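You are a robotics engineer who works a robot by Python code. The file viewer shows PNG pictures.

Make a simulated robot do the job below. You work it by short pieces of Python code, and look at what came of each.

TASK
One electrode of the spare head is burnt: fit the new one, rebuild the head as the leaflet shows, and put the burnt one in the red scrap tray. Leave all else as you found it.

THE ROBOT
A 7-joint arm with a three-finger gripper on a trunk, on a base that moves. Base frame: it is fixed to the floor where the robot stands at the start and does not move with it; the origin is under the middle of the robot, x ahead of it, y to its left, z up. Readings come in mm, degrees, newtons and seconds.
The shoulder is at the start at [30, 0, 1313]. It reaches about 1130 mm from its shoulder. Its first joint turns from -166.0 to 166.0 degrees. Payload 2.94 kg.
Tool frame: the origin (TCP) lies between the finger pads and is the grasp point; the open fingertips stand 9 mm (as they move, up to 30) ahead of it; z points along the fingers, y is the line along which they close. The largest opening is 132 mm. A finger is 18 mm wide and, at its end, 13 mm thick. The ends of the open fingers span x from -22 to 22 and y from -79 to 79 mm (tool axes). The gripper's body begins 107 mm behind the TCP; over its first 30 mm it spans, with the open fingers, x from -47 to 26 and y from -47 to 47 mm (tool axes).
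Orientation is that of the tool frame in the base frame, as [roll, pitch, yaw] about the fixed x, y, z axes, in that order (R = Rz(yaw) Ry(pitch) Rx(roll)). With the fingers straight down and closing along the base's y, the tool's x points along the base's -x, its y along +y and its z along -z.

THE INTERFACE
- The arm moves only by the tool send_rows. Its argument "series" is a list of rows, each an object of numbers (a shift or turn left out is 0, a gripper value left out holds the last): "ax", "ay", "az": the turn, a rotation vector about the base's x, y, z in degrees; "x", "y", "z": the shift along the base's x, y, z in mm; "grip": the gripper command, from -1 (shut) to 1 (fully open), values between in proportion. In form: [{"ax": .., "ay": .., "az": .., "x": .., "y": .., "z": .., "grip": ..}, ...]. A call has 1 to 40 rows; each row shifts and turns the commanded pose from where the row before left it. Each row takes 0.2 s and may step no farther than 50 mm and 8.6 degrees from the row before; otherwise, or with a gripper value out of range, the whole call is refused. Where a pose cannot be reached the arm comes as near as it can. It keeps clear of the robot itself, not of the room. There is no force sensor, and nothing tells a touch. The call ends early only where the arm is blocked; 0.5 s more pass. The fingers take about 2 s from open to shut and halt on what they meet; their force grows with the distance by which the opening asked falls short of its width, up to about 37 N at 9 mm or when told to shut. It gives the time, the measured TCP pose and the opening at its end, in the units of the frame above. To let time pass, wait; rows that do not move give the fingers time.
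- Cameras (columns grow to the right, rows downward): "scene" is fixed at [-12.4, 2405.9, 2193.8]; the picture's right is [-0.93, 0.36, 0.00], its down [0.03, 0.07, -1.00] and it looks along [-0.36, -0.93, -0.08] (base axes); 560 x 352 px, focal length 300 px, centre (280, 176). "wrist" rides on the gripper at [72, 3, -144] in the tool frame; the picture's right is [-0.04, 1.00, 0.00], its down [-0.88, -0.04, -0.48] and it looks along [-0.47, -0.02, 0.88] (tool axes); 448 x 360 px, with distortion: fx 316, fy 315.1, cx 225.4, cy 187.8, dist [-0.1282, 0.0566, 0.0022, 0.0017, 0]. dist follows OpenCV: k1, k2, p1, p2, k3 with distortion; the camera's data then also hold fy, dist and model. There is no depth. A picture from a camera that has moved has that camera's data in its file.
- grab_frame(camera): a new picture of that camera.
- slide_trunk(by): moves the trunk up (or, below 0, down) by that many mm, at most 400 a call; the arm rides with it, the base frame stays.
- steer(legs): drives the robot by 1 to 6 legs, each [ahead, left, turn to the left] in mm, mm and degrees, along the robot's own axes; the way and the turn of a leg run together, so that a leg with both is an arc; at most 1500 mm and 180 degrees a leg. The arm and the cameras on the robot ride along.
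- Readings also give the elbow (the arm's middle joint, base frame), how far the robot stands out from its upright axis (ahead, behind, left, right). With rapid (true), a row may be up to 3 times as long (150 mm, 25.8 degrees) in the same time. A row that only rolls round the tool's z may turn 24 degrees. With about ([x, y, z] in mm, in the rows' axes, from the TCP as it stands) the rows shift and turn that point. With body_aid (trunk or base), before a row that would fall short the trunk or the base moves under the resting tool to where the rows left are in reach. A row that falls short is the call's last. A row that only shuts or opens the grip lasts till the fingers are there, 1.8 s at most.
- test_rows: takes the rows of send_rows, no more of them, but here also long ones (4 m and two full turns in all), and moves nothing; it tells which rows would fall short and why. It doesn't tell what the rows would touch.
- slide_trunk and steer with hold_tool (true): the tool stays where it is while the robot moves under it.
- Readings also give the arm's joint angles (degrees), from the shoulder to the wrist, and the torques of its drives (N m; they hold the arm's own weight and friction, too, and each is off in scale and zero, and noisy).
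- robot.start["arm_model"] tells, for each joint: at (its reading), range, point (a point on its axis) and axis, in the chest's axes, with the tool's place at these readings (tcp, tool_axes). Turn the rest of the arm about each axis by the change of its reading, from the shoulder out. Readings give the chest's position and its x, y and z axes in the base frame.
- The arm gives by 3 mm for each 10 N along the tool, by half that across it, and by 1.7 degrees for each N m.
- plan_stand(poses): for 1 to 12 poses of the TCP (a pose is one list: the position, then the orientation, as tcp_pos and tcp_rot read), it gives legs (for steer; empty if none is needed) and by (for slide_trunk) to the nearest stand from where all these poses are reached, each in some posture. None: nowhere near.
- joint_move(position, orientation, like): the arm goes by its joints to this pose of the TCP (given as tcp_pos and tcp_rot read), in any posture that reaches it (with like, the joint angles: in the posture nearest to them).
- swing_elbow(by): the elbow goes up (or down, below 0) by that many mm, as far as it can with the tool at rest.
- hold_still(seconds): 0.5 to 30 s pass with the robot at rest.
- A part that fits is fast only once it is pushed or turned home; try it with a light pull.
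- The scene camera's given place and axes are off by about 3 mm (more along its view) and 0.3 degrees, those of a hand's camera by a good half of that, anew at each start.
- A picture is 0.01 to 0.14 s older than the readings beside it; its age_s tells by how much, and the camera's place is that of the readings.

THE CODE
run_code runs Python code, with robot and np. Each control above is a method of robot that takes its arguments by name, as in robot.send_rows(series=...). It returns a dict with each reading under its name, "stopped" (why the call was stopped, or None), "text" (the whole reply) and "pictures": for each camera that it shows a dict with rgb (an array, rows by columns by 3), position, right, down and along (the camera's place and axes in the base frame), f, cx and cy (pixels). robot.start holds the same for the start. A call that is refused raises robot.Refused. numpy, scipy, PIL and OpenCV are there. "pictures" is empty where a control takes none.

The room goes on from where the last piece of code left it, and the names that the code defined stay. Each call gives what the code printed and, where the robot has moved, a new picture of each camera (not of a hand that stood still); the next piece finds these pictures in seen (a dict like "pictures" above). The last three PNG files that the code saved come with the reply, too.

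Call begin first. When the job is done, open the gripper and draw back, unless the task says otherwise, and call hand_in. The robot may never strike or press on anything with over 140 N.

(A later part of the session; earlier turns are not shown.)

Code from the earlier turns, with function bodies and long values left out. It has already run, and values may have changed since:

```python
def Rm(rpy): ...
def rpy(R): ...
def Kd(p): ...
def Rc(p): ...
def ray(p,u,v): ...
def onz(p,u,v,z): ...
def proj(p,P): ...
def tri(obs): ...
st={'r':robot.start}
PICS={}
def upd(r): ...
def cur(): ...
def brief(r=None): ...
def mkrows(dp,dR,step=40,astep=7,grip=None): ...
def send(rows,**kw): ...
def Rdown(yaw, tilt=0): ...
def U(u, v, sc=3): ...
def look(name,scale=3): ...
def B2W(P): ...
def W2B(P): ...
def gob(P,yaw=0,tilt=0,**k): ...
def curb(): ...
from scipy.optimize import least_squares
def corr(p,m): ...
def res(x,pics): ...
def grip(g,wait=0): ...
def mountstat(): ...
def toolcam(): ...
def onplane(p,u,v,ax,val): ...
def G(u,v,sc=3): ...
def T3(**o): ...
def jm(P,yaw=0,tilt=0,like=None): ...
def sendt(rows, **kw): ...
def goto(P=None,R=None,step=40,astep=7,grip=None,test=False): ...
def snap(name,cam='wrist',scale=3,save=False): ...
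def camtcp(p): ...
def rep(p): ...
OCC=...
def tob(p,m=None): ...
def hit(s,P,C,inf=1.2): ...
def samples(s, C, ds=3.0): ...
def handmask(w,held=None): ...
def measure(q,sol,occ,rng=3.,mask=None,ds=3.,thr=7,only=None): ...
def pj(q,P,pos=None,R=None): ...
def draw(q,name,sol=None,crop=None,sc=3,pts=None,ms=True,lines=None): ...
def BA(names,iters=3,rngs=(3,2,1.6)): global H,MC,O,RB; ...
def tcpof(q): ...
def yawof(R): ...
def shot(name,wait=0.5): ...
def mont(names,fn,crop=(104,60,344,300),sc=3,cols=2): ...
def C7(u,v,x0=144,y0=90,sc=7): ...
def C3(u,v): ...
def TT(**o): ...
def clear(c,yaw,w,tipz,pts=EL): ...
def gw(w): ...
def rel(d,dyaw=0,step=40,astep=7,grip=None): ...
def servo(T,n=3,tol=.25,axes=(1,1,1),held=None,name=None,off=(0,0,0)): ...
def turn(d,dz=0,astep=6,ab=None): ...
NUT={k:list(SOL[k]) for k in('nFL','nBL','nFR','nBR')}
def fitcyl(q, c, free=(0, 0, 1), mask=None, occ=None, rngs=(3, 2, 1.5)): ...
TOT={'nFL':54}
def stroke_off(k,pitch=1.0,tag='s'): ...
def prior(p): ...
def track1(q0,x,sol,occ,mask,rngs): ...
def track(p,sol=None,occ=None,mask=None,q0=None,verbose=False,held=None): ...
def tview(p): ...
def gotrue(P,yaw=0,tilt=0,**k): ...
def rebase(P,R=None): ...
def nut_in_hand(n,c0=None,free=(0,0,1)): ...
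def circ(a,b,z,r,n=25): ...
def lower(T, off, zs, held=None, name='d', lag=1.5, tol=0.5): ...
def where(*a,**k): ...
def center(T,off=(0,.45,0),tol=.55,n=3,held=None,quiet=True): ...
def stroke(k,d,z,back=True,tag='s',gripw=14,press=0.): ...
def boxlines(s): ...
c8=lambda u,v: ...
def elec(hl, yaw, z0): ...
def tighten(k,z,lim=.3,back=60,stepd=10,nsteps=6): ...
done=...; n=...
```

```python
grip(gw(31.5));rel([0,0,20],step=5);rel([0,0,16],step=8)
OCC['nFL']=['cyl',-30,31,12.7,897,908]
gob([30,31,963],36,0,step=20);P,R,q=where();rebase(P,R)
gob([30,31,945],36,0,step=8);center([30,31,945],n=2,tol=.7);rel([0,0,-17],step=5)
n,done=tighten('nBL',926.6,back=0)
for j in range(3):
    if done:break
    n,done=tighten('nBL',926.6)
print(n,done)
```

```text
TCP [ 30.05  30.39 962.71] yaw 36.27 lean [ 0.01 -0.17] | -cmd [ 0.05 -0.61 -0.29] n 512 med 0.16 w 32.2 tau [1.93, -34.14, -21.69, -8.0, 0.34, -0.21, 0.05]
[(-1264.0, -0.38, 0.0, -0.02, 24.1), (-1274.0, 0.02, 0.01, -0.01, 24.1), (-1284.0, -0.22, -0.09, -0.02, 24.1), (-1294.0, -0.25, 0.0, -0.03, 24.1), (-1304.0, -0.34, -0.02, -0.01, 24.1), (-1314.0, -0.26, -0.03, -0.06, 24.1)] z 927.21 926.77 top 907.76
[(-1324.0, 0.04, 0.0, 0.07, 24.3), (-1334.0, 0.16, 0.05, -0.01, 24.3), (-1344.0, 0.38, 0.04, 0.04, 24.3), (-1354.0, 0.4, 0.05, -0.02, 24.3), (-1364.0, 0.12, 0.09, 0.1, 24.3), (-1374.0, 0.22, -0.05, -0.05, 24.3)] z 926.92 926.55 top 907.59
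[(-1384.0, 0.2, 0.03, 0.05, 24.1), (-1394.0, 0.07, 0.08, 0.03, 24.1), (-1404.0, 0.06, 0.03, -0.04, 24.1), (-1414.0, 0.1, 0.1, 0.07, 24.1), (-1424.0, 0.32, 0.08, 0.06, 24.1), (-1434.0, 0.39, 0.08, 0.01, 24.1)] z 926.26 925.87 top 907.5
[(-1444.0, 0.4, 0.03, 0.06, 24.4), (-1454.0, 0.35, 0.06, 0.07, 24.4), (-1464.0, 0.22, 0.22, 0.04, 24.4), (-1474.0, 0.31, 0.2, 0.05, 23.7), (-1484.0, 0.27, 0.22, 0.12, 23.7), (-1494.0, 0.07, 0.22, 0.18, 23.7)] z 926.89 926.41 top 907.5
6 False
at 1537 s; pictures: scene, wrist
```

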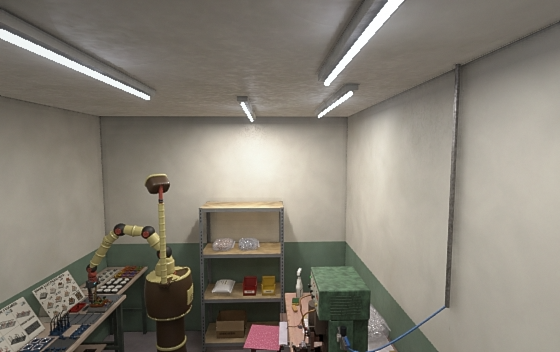

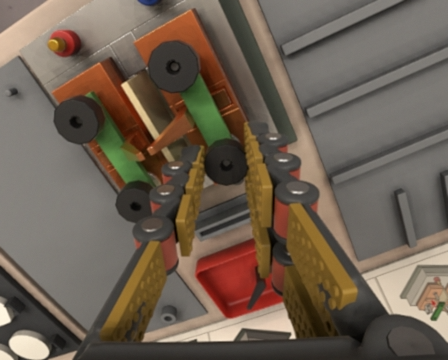

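```python
def tighten2(k,z,lim=.4,back=60,stepd=6,nsteps=10):
    c=NUT[k]
    grip(gw(31.5))
    if back: turn(back,0,astep=12)
    center([c[1],c[2],z])
    grip(-1);P0,R,q=where('T0',quiet=True)
    ab=R.T@(np.array([c[1],c[2],P0[2]])-P0);y0=yawof(R)[0]
    for i in range(nsteps):
        r=turn(-stepd,0,astep=3,ab=ab);TOT[k]-=stepd;t1=r['joint torques'][6]
        P,R,q=where('T%d'%(i+1),quiet=True);t2=q['tau'][6];f=fitcyl(q,NUT[k])[0]
        print(TOT[k],'lag %.2f'%(yawof(R)[0]-y0+stepd*(i+1)),t1,t2,'w',q['w'],'phase %.1f'%phase(q,f),'top',f[5])
        if (t1+t2)/2>lim:break
    return i+1,(t1+t2)/2>lim
def phase(q,c):
    # turn of the twelve-sided nut in the bench frame, modulo 30 degrees
    ms=measure(q,{'c':c},{},2,np.zeros((360,448),np.uint8),ds=.8,thr=5);A=[];r=[]
    for m in ms:
        z=c[5] if m[1][2,4] else c[4]
        X=onz(q,*m[2],z);ph=np.arctan2(X[1]-c[2],X[0]-c[1])
        A.append([np.cos(12*ph),np.sin(12*ph),1,np.cos(ph),np.sin(ph),np.cos(2*ph),np.sin(2*ph)]);r.append(np.hypot(X[0]-c[1],X[1]-c[2]))
    A=np.array(A);x=least_squares(lambda x:(A@x-r)/.15,np.r_[0,0,12.6,0,0,0,0],loss='cauchy').x
    return np.degrees(np.arctan2(x[1],x[0]))/12%30
n,done=tighten2('nBL',926.5);print(n,done)
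mont(['T0','T%d'%(n//2),'T%d'%n],'o1',crop=(189,160,259,230),sc=8,cols=3)
```

```text
-1500 lag 0.17 0.21 0.12 w 23.8 phase 27.9 top 907.25
-1506 lag 0.34 0.14 0.13 w 23.8 phase 23.4 top 907.16
-1512 lag 0.31 0.09 0.02 w 23.8 phase 16.5 top 907.54
-1518 lag 0.30 0.19 0.19 w 23.8 phase 10.6 top 907.38
-1524 lag -0.05 0.0 0.07 w 23.8 phase 4.5 top 907.41
-1530 lag 0.29 0.15 0.09 w 23.8 phase 28.4 top 907.4
-1536 lag 0.38 0.2 0.22 w 23.8 phase 22.5 top 907.26
-1542 lag 0.03 0.35 0.08 w 23.8 phase 16.2 top 907.52
-1548 lag 0.45 0.26 0.2 w 23.8 phase 11.7 top 907.44
-1554 lag 0.19 0.4 0.22 w 23.8 phase 6.3 top 907.47
10 False
at 1554 s; pictures: scene, wrist, o1.png
```

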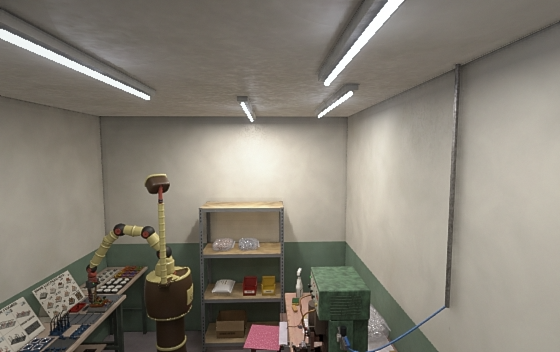

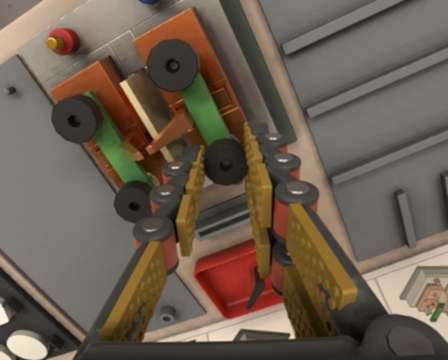

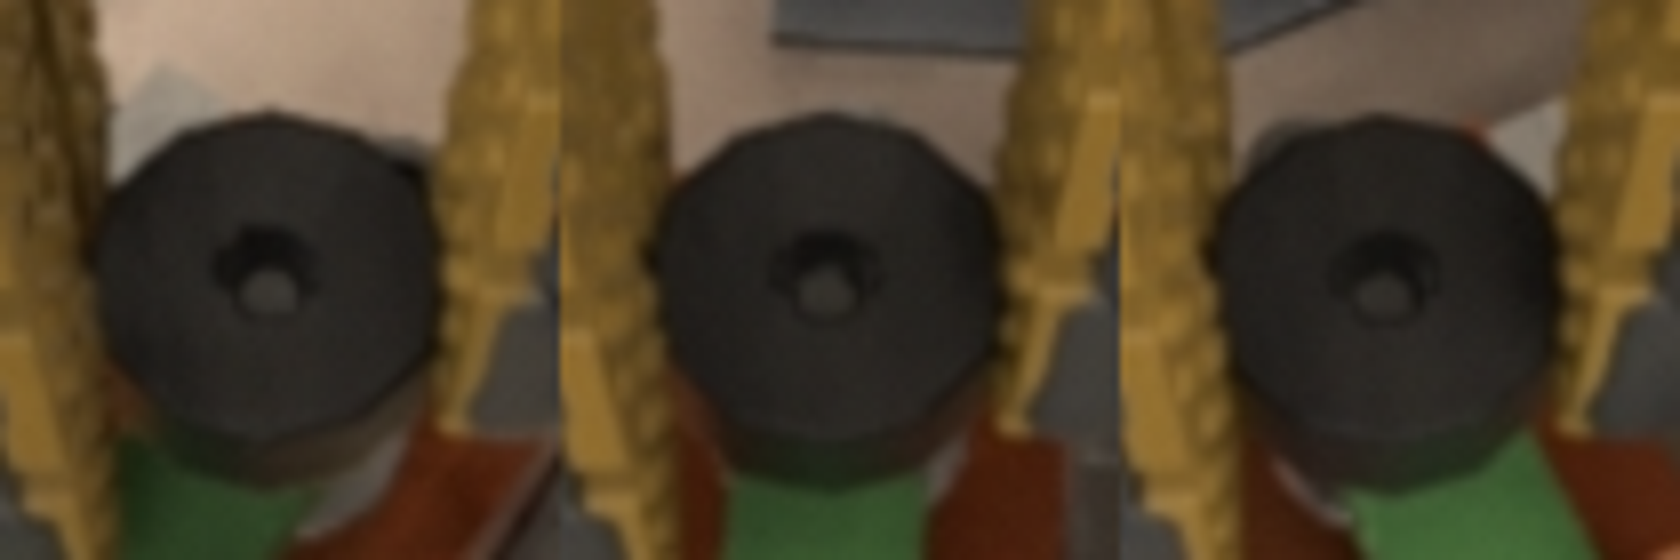

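```python
grip(gw(31.5));rel([0,0,20],step=5);rel([0,0,16],step=8)
gob([-30,31,963],24,0,step=20);P,R,q=where();rebase(P,R)
gob([-30,31,945],24,0,step=8);center([-30,31,945],n=2,tol=.7);rel([0,0,-17],step=5)
n,done=tighten2('nFL',926.7,lim=.31,back=0);print(n,done)
```

```text
TCP [-30.98  31.05 963.15] yaw 24.31 lean [ 0.33 -0.05] | -cmd [-0.98  0.05  0.15] n 639 med 0.16 w 32.0 tau [2.14, -31.28, -20.67, -6.78, 0.36, -0.17, 0.05]
-1500 lag 0.37 0.25 0.08 w 24.5 phase 20.0 top 907.4
-1506 lag 0.52 0.15 0.11 w 24.5 phase 17.8 top 906.98
-1512 lag 0.27 0.22 0.12 w 24.5 phase 8.0 top 907.15
-1518 lag 0.49 0.23 0.14 w 23.7 phase 2.6 top 907.06
-1524 lag 0.41 0.25 0.12 w 23.7 phase 27.5 top 907.4
-1530 lag 0.52 0.12 0.16 w 23.7 phase 22.9 top 907.31
-1536 lag 0.46 0.28 0.17 w 23.7 phase 18.9 top 907.39
-1542 lag 0.65 0.21 0.18 w 23.7 phase 13.4 top 907.3
-1548 lag 0.18 0.11 0.01 w 23.7 phase 10.7 top 907.36
-1554 lag 0.43 0.24 0.17 w 23.7 phase 12.2 top 907.52
10 False
at 1581 s; pictures: scene, wrist
```

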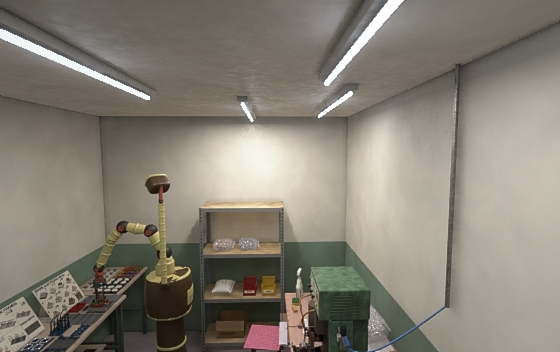

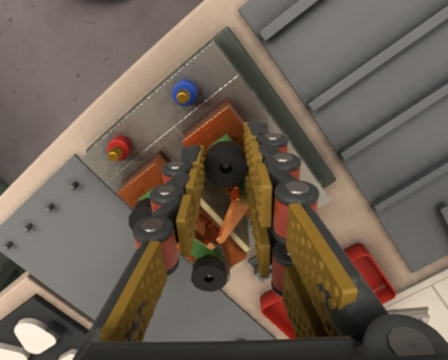

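```python
grip(gw(31.5));rel([0,0,20],step=5);rel([0,0,30],step=10);grip(1)
gob([0,55,977],-90,0);P,R,q=where();rebase(P,R)
gob([0,85,925],-90,35);P,R,q=where('F0')
for k,(a,b) in dict(nFL=(-30,31),nBL=(30,31),nFR=(-30,-31),nBR=(30,-31)).items():
    print(k,'now',fitcyl(q,['cyl',a,b,12.62,897.1,907.4],(1,0,1))[0],'start',fitcyl(track(PICS['h4']),['cyl',a,b,12.62,897.1,907.4],(1,0,1))[0])
gob([0,55,977],-90,0);gob([-10,10,977],0,0);gob([-66,20,918],0,33);where('F1')
gob([-10,0,977],0,0);gob([13,0,947],0,-25);where('F2');gob([0,0,990],0,0)
mont(['h4','F0'],'o1',crop=(134,110,344,240),sc=6,cols=1)
mont(['h5','F1'],'o2',crop=(134,100,374,290),sc=4,cols=2)
mont(['h2','F2'],'o3',crop=(120,100,320,330),sc=4,cols=2)
```

```text
TCP [  0.3   55.3  977.99] yaw -89.81 lean [-0.   -0.08] | -cmd [0.3  0.3  0.99] n 594 med 0.13 w 131.5 tau [2.07, -32.32, -21.63, -7.78, 0.36, -0.39, -0.02]
TCP [  0.06  84.95 923.84] yaw -90.30 lean [ -0.03 -32.84] | -cmd [ 0.06 -0.05 -1.16] n 393 med 0.17 w 131.5 tau [2.13, -36.75, -20.94, -6.45, -0.39, 0.69, 0.08]
nFL now ['cyl', -30.15, 31.0, 12.62, 896.81, 907.11] start ['cyl', -30.17, 31.0, 12.62, 897.05, 907.35]
nBL now ['cyl', 29.95, 31.0, 12.62, 896.79, 907.09] start ['cyl', 29.94, 31.0, 12.62, 896.93, 907.23]
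nFR now ['cyl', -30.1, -31.0, 12.62, 897.01, 907.31] start ['cyl', -29.96, -31.0, 12.62, 896.95, 907.25]
nBR now ['cyl', 29.69, -31.0, 12.62, 897.14, 907.44] start ['cyl', 29.81, -31.0, 12.62, 897.08, 907.38]
TCP [-69.17  20.46 916.6 ] yaw -0.29 lean [31.1  -0.04] | -cmd [-3.17  0.46 -1.4 ] n 578 med 0.17 w 131.5 tau [2.18, -25.1, -17.43, -3.03, 0.38, -1.48, 0.06]
TCP [ 15.41  -0.4  945.9 ] yaw -0.16 lean [-24.31  -0.28] | -cmd [ 2.41 -0.4  -1.1 ] n 717 med 0.12 w 131.5 tau [2.12, -39.88, -21.77, -7.75, 0.41, 0.68, -0.03]
at 1604 s; pictures: scene, wrist, o1.png, o2.png, o3.png
```

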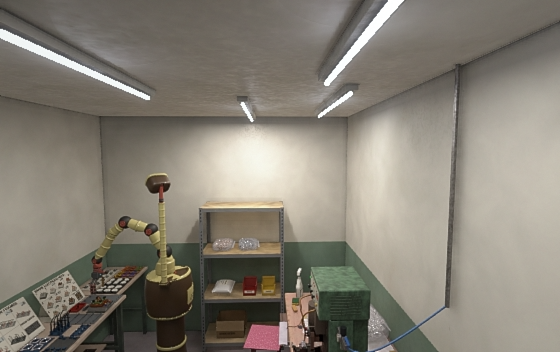

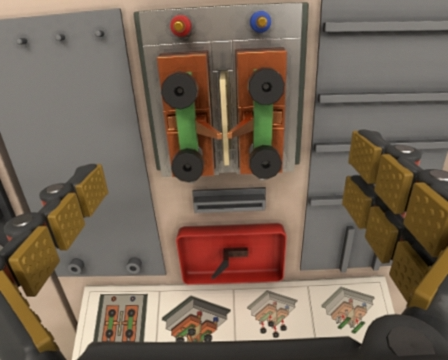

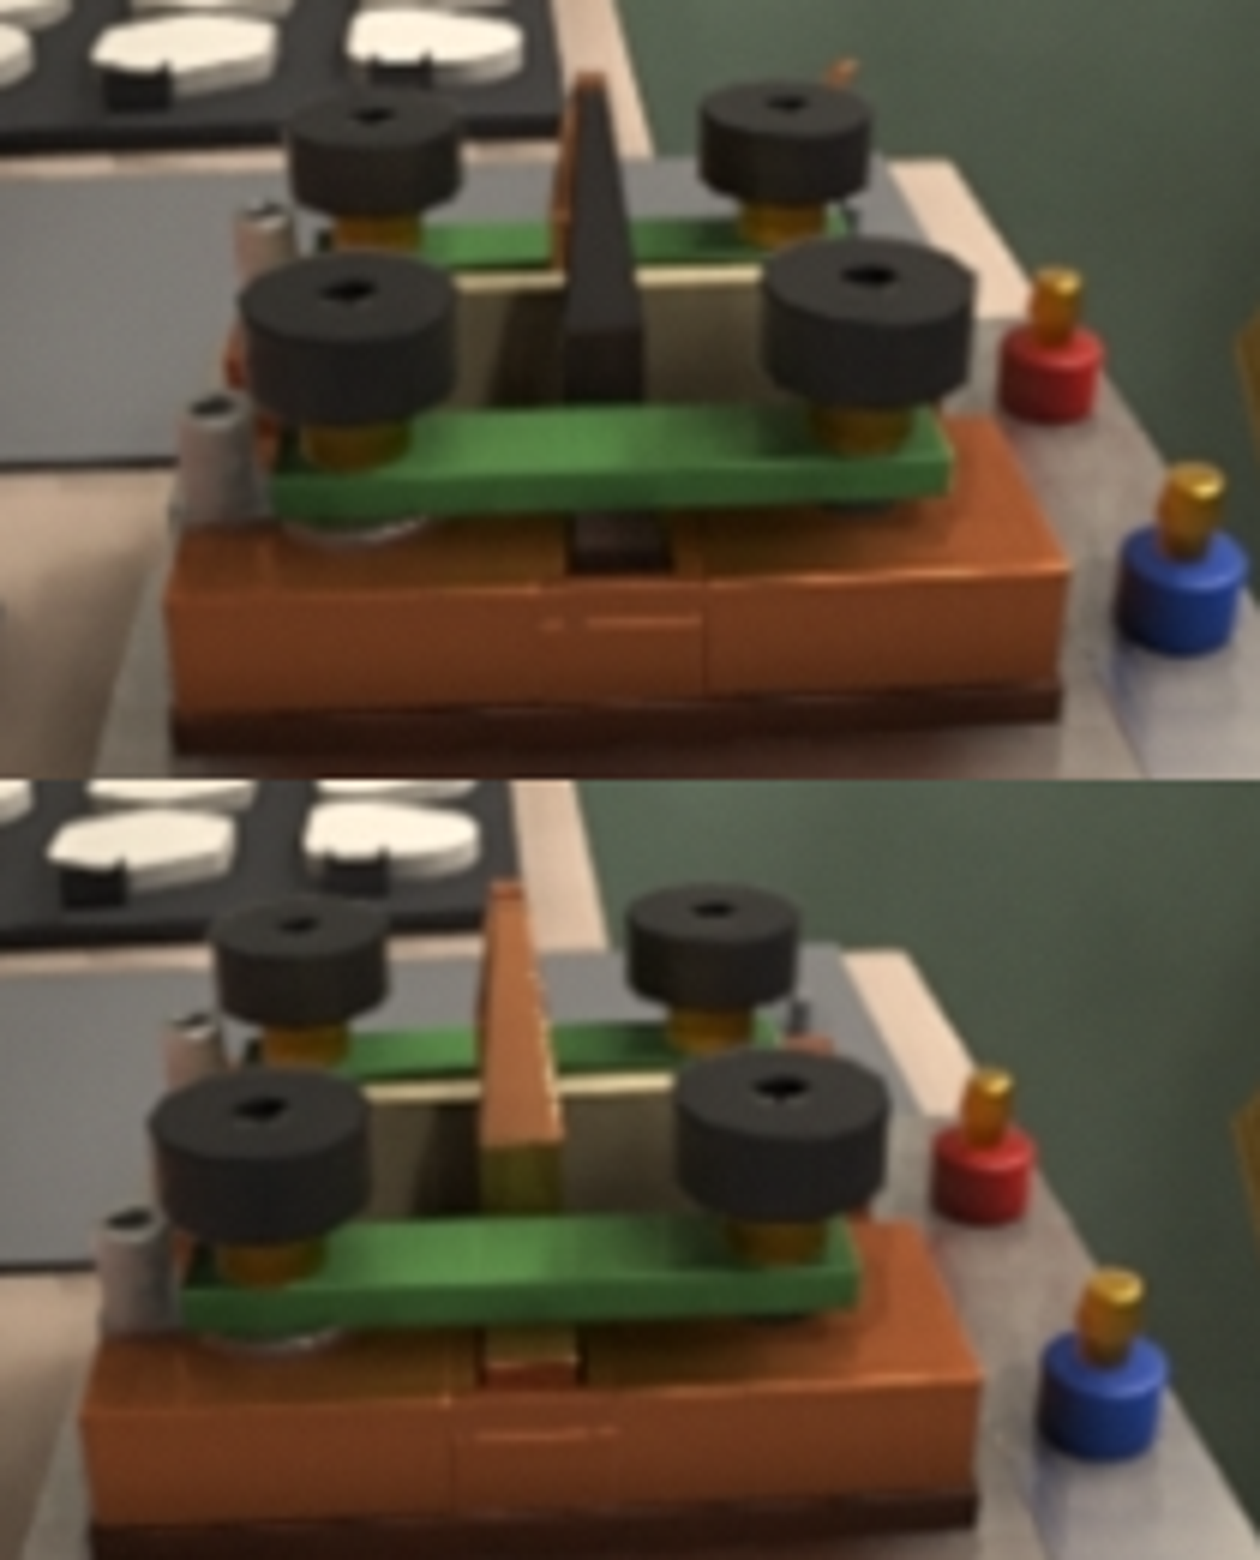

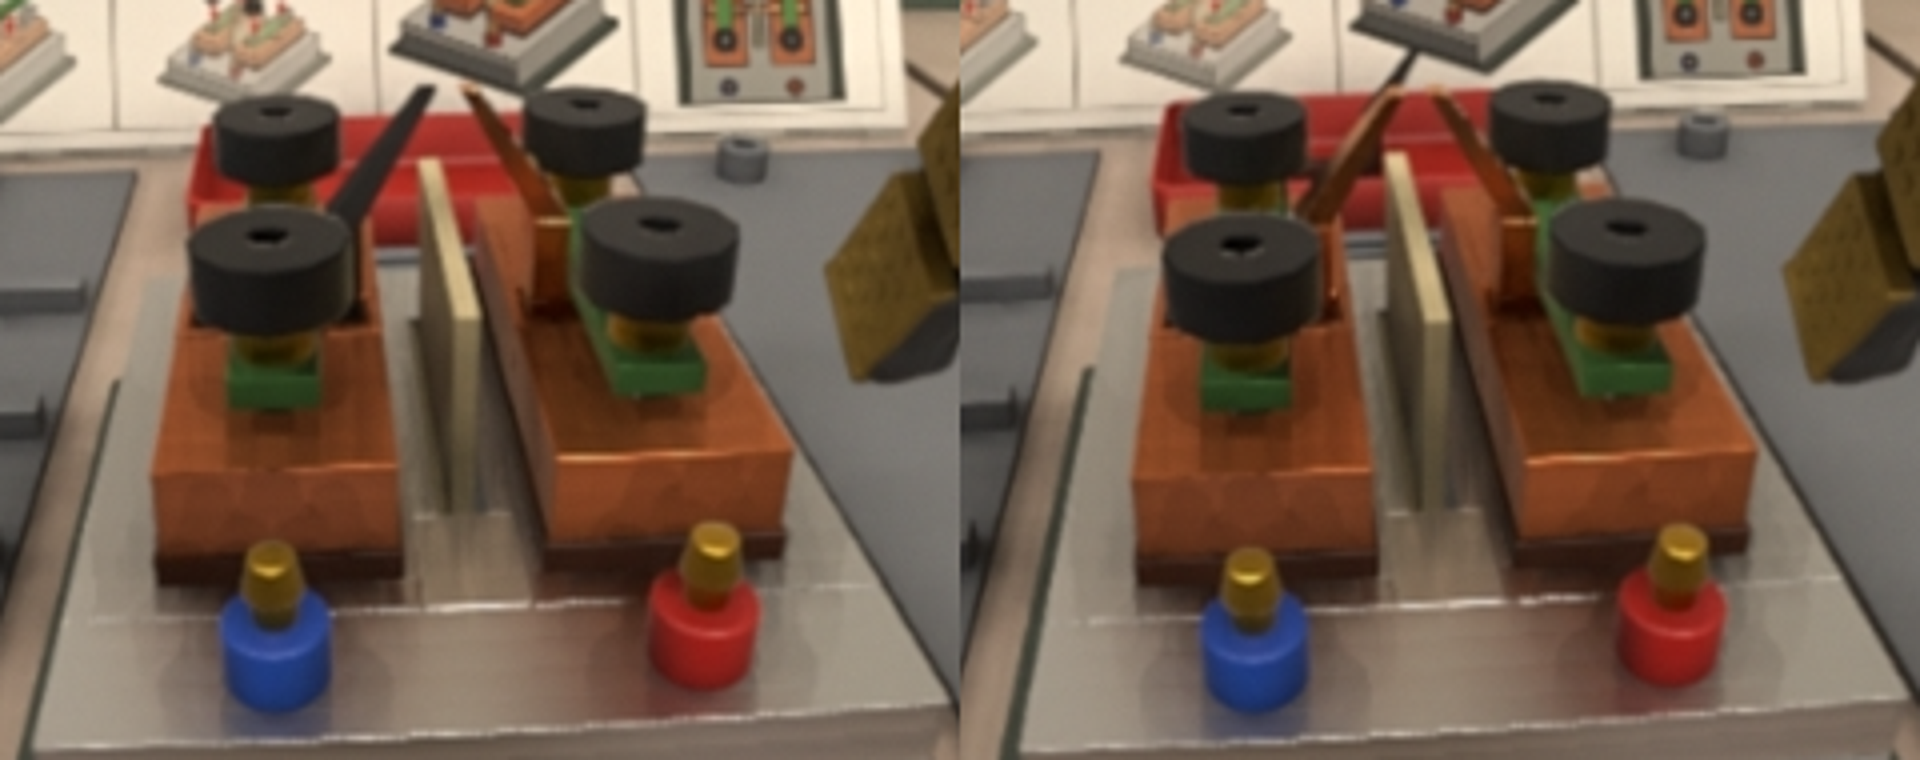

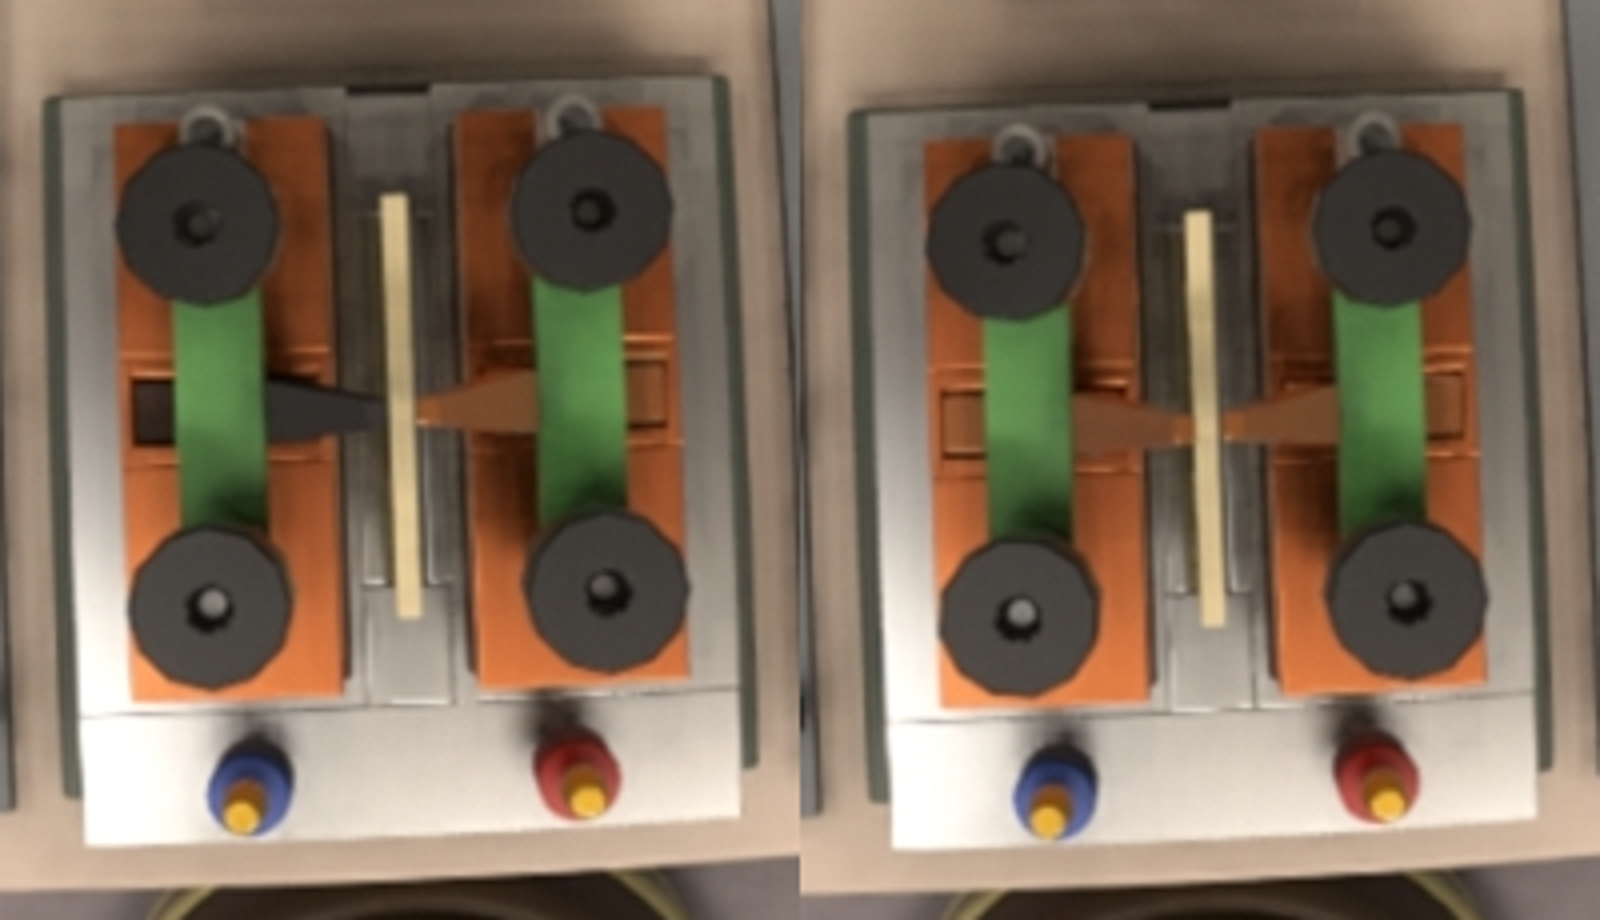

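```python
gob([-120,0,1120],0,8);upd(robot.hold_still(seconds=3));brief();look('final')
```

```text
t 1608.2 pos [462.1, -481.6, 1121.6] rot [179.8, 7.8, 161.0] grip 131.5 stopped None
   q [-0.7, -1.1, 34.7, 111.0, 0.5, 27.5, -0.4] tau [2.03, -20.82, -18.77, -8.29, 0.42, -0.52, 0.04]
at 1608 s; pictures: scene, wrist, final.png
```

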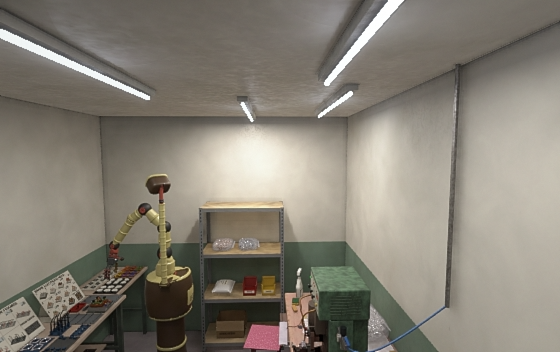

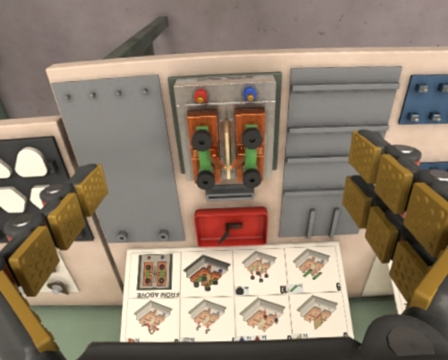

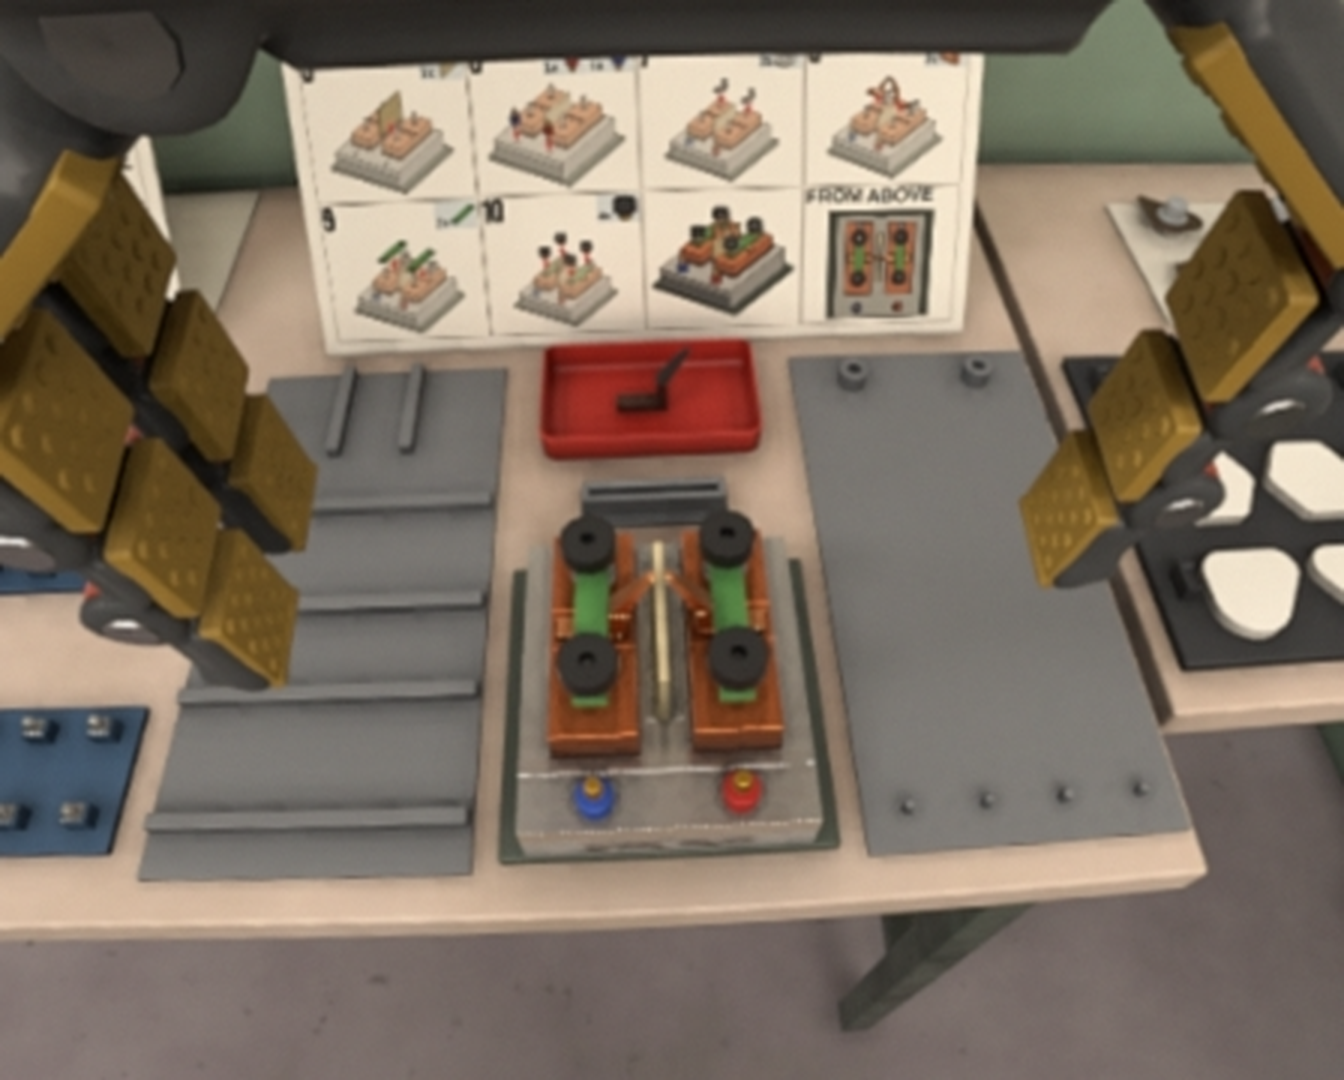

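Request:
hand_in()

```text
Handed in.
```

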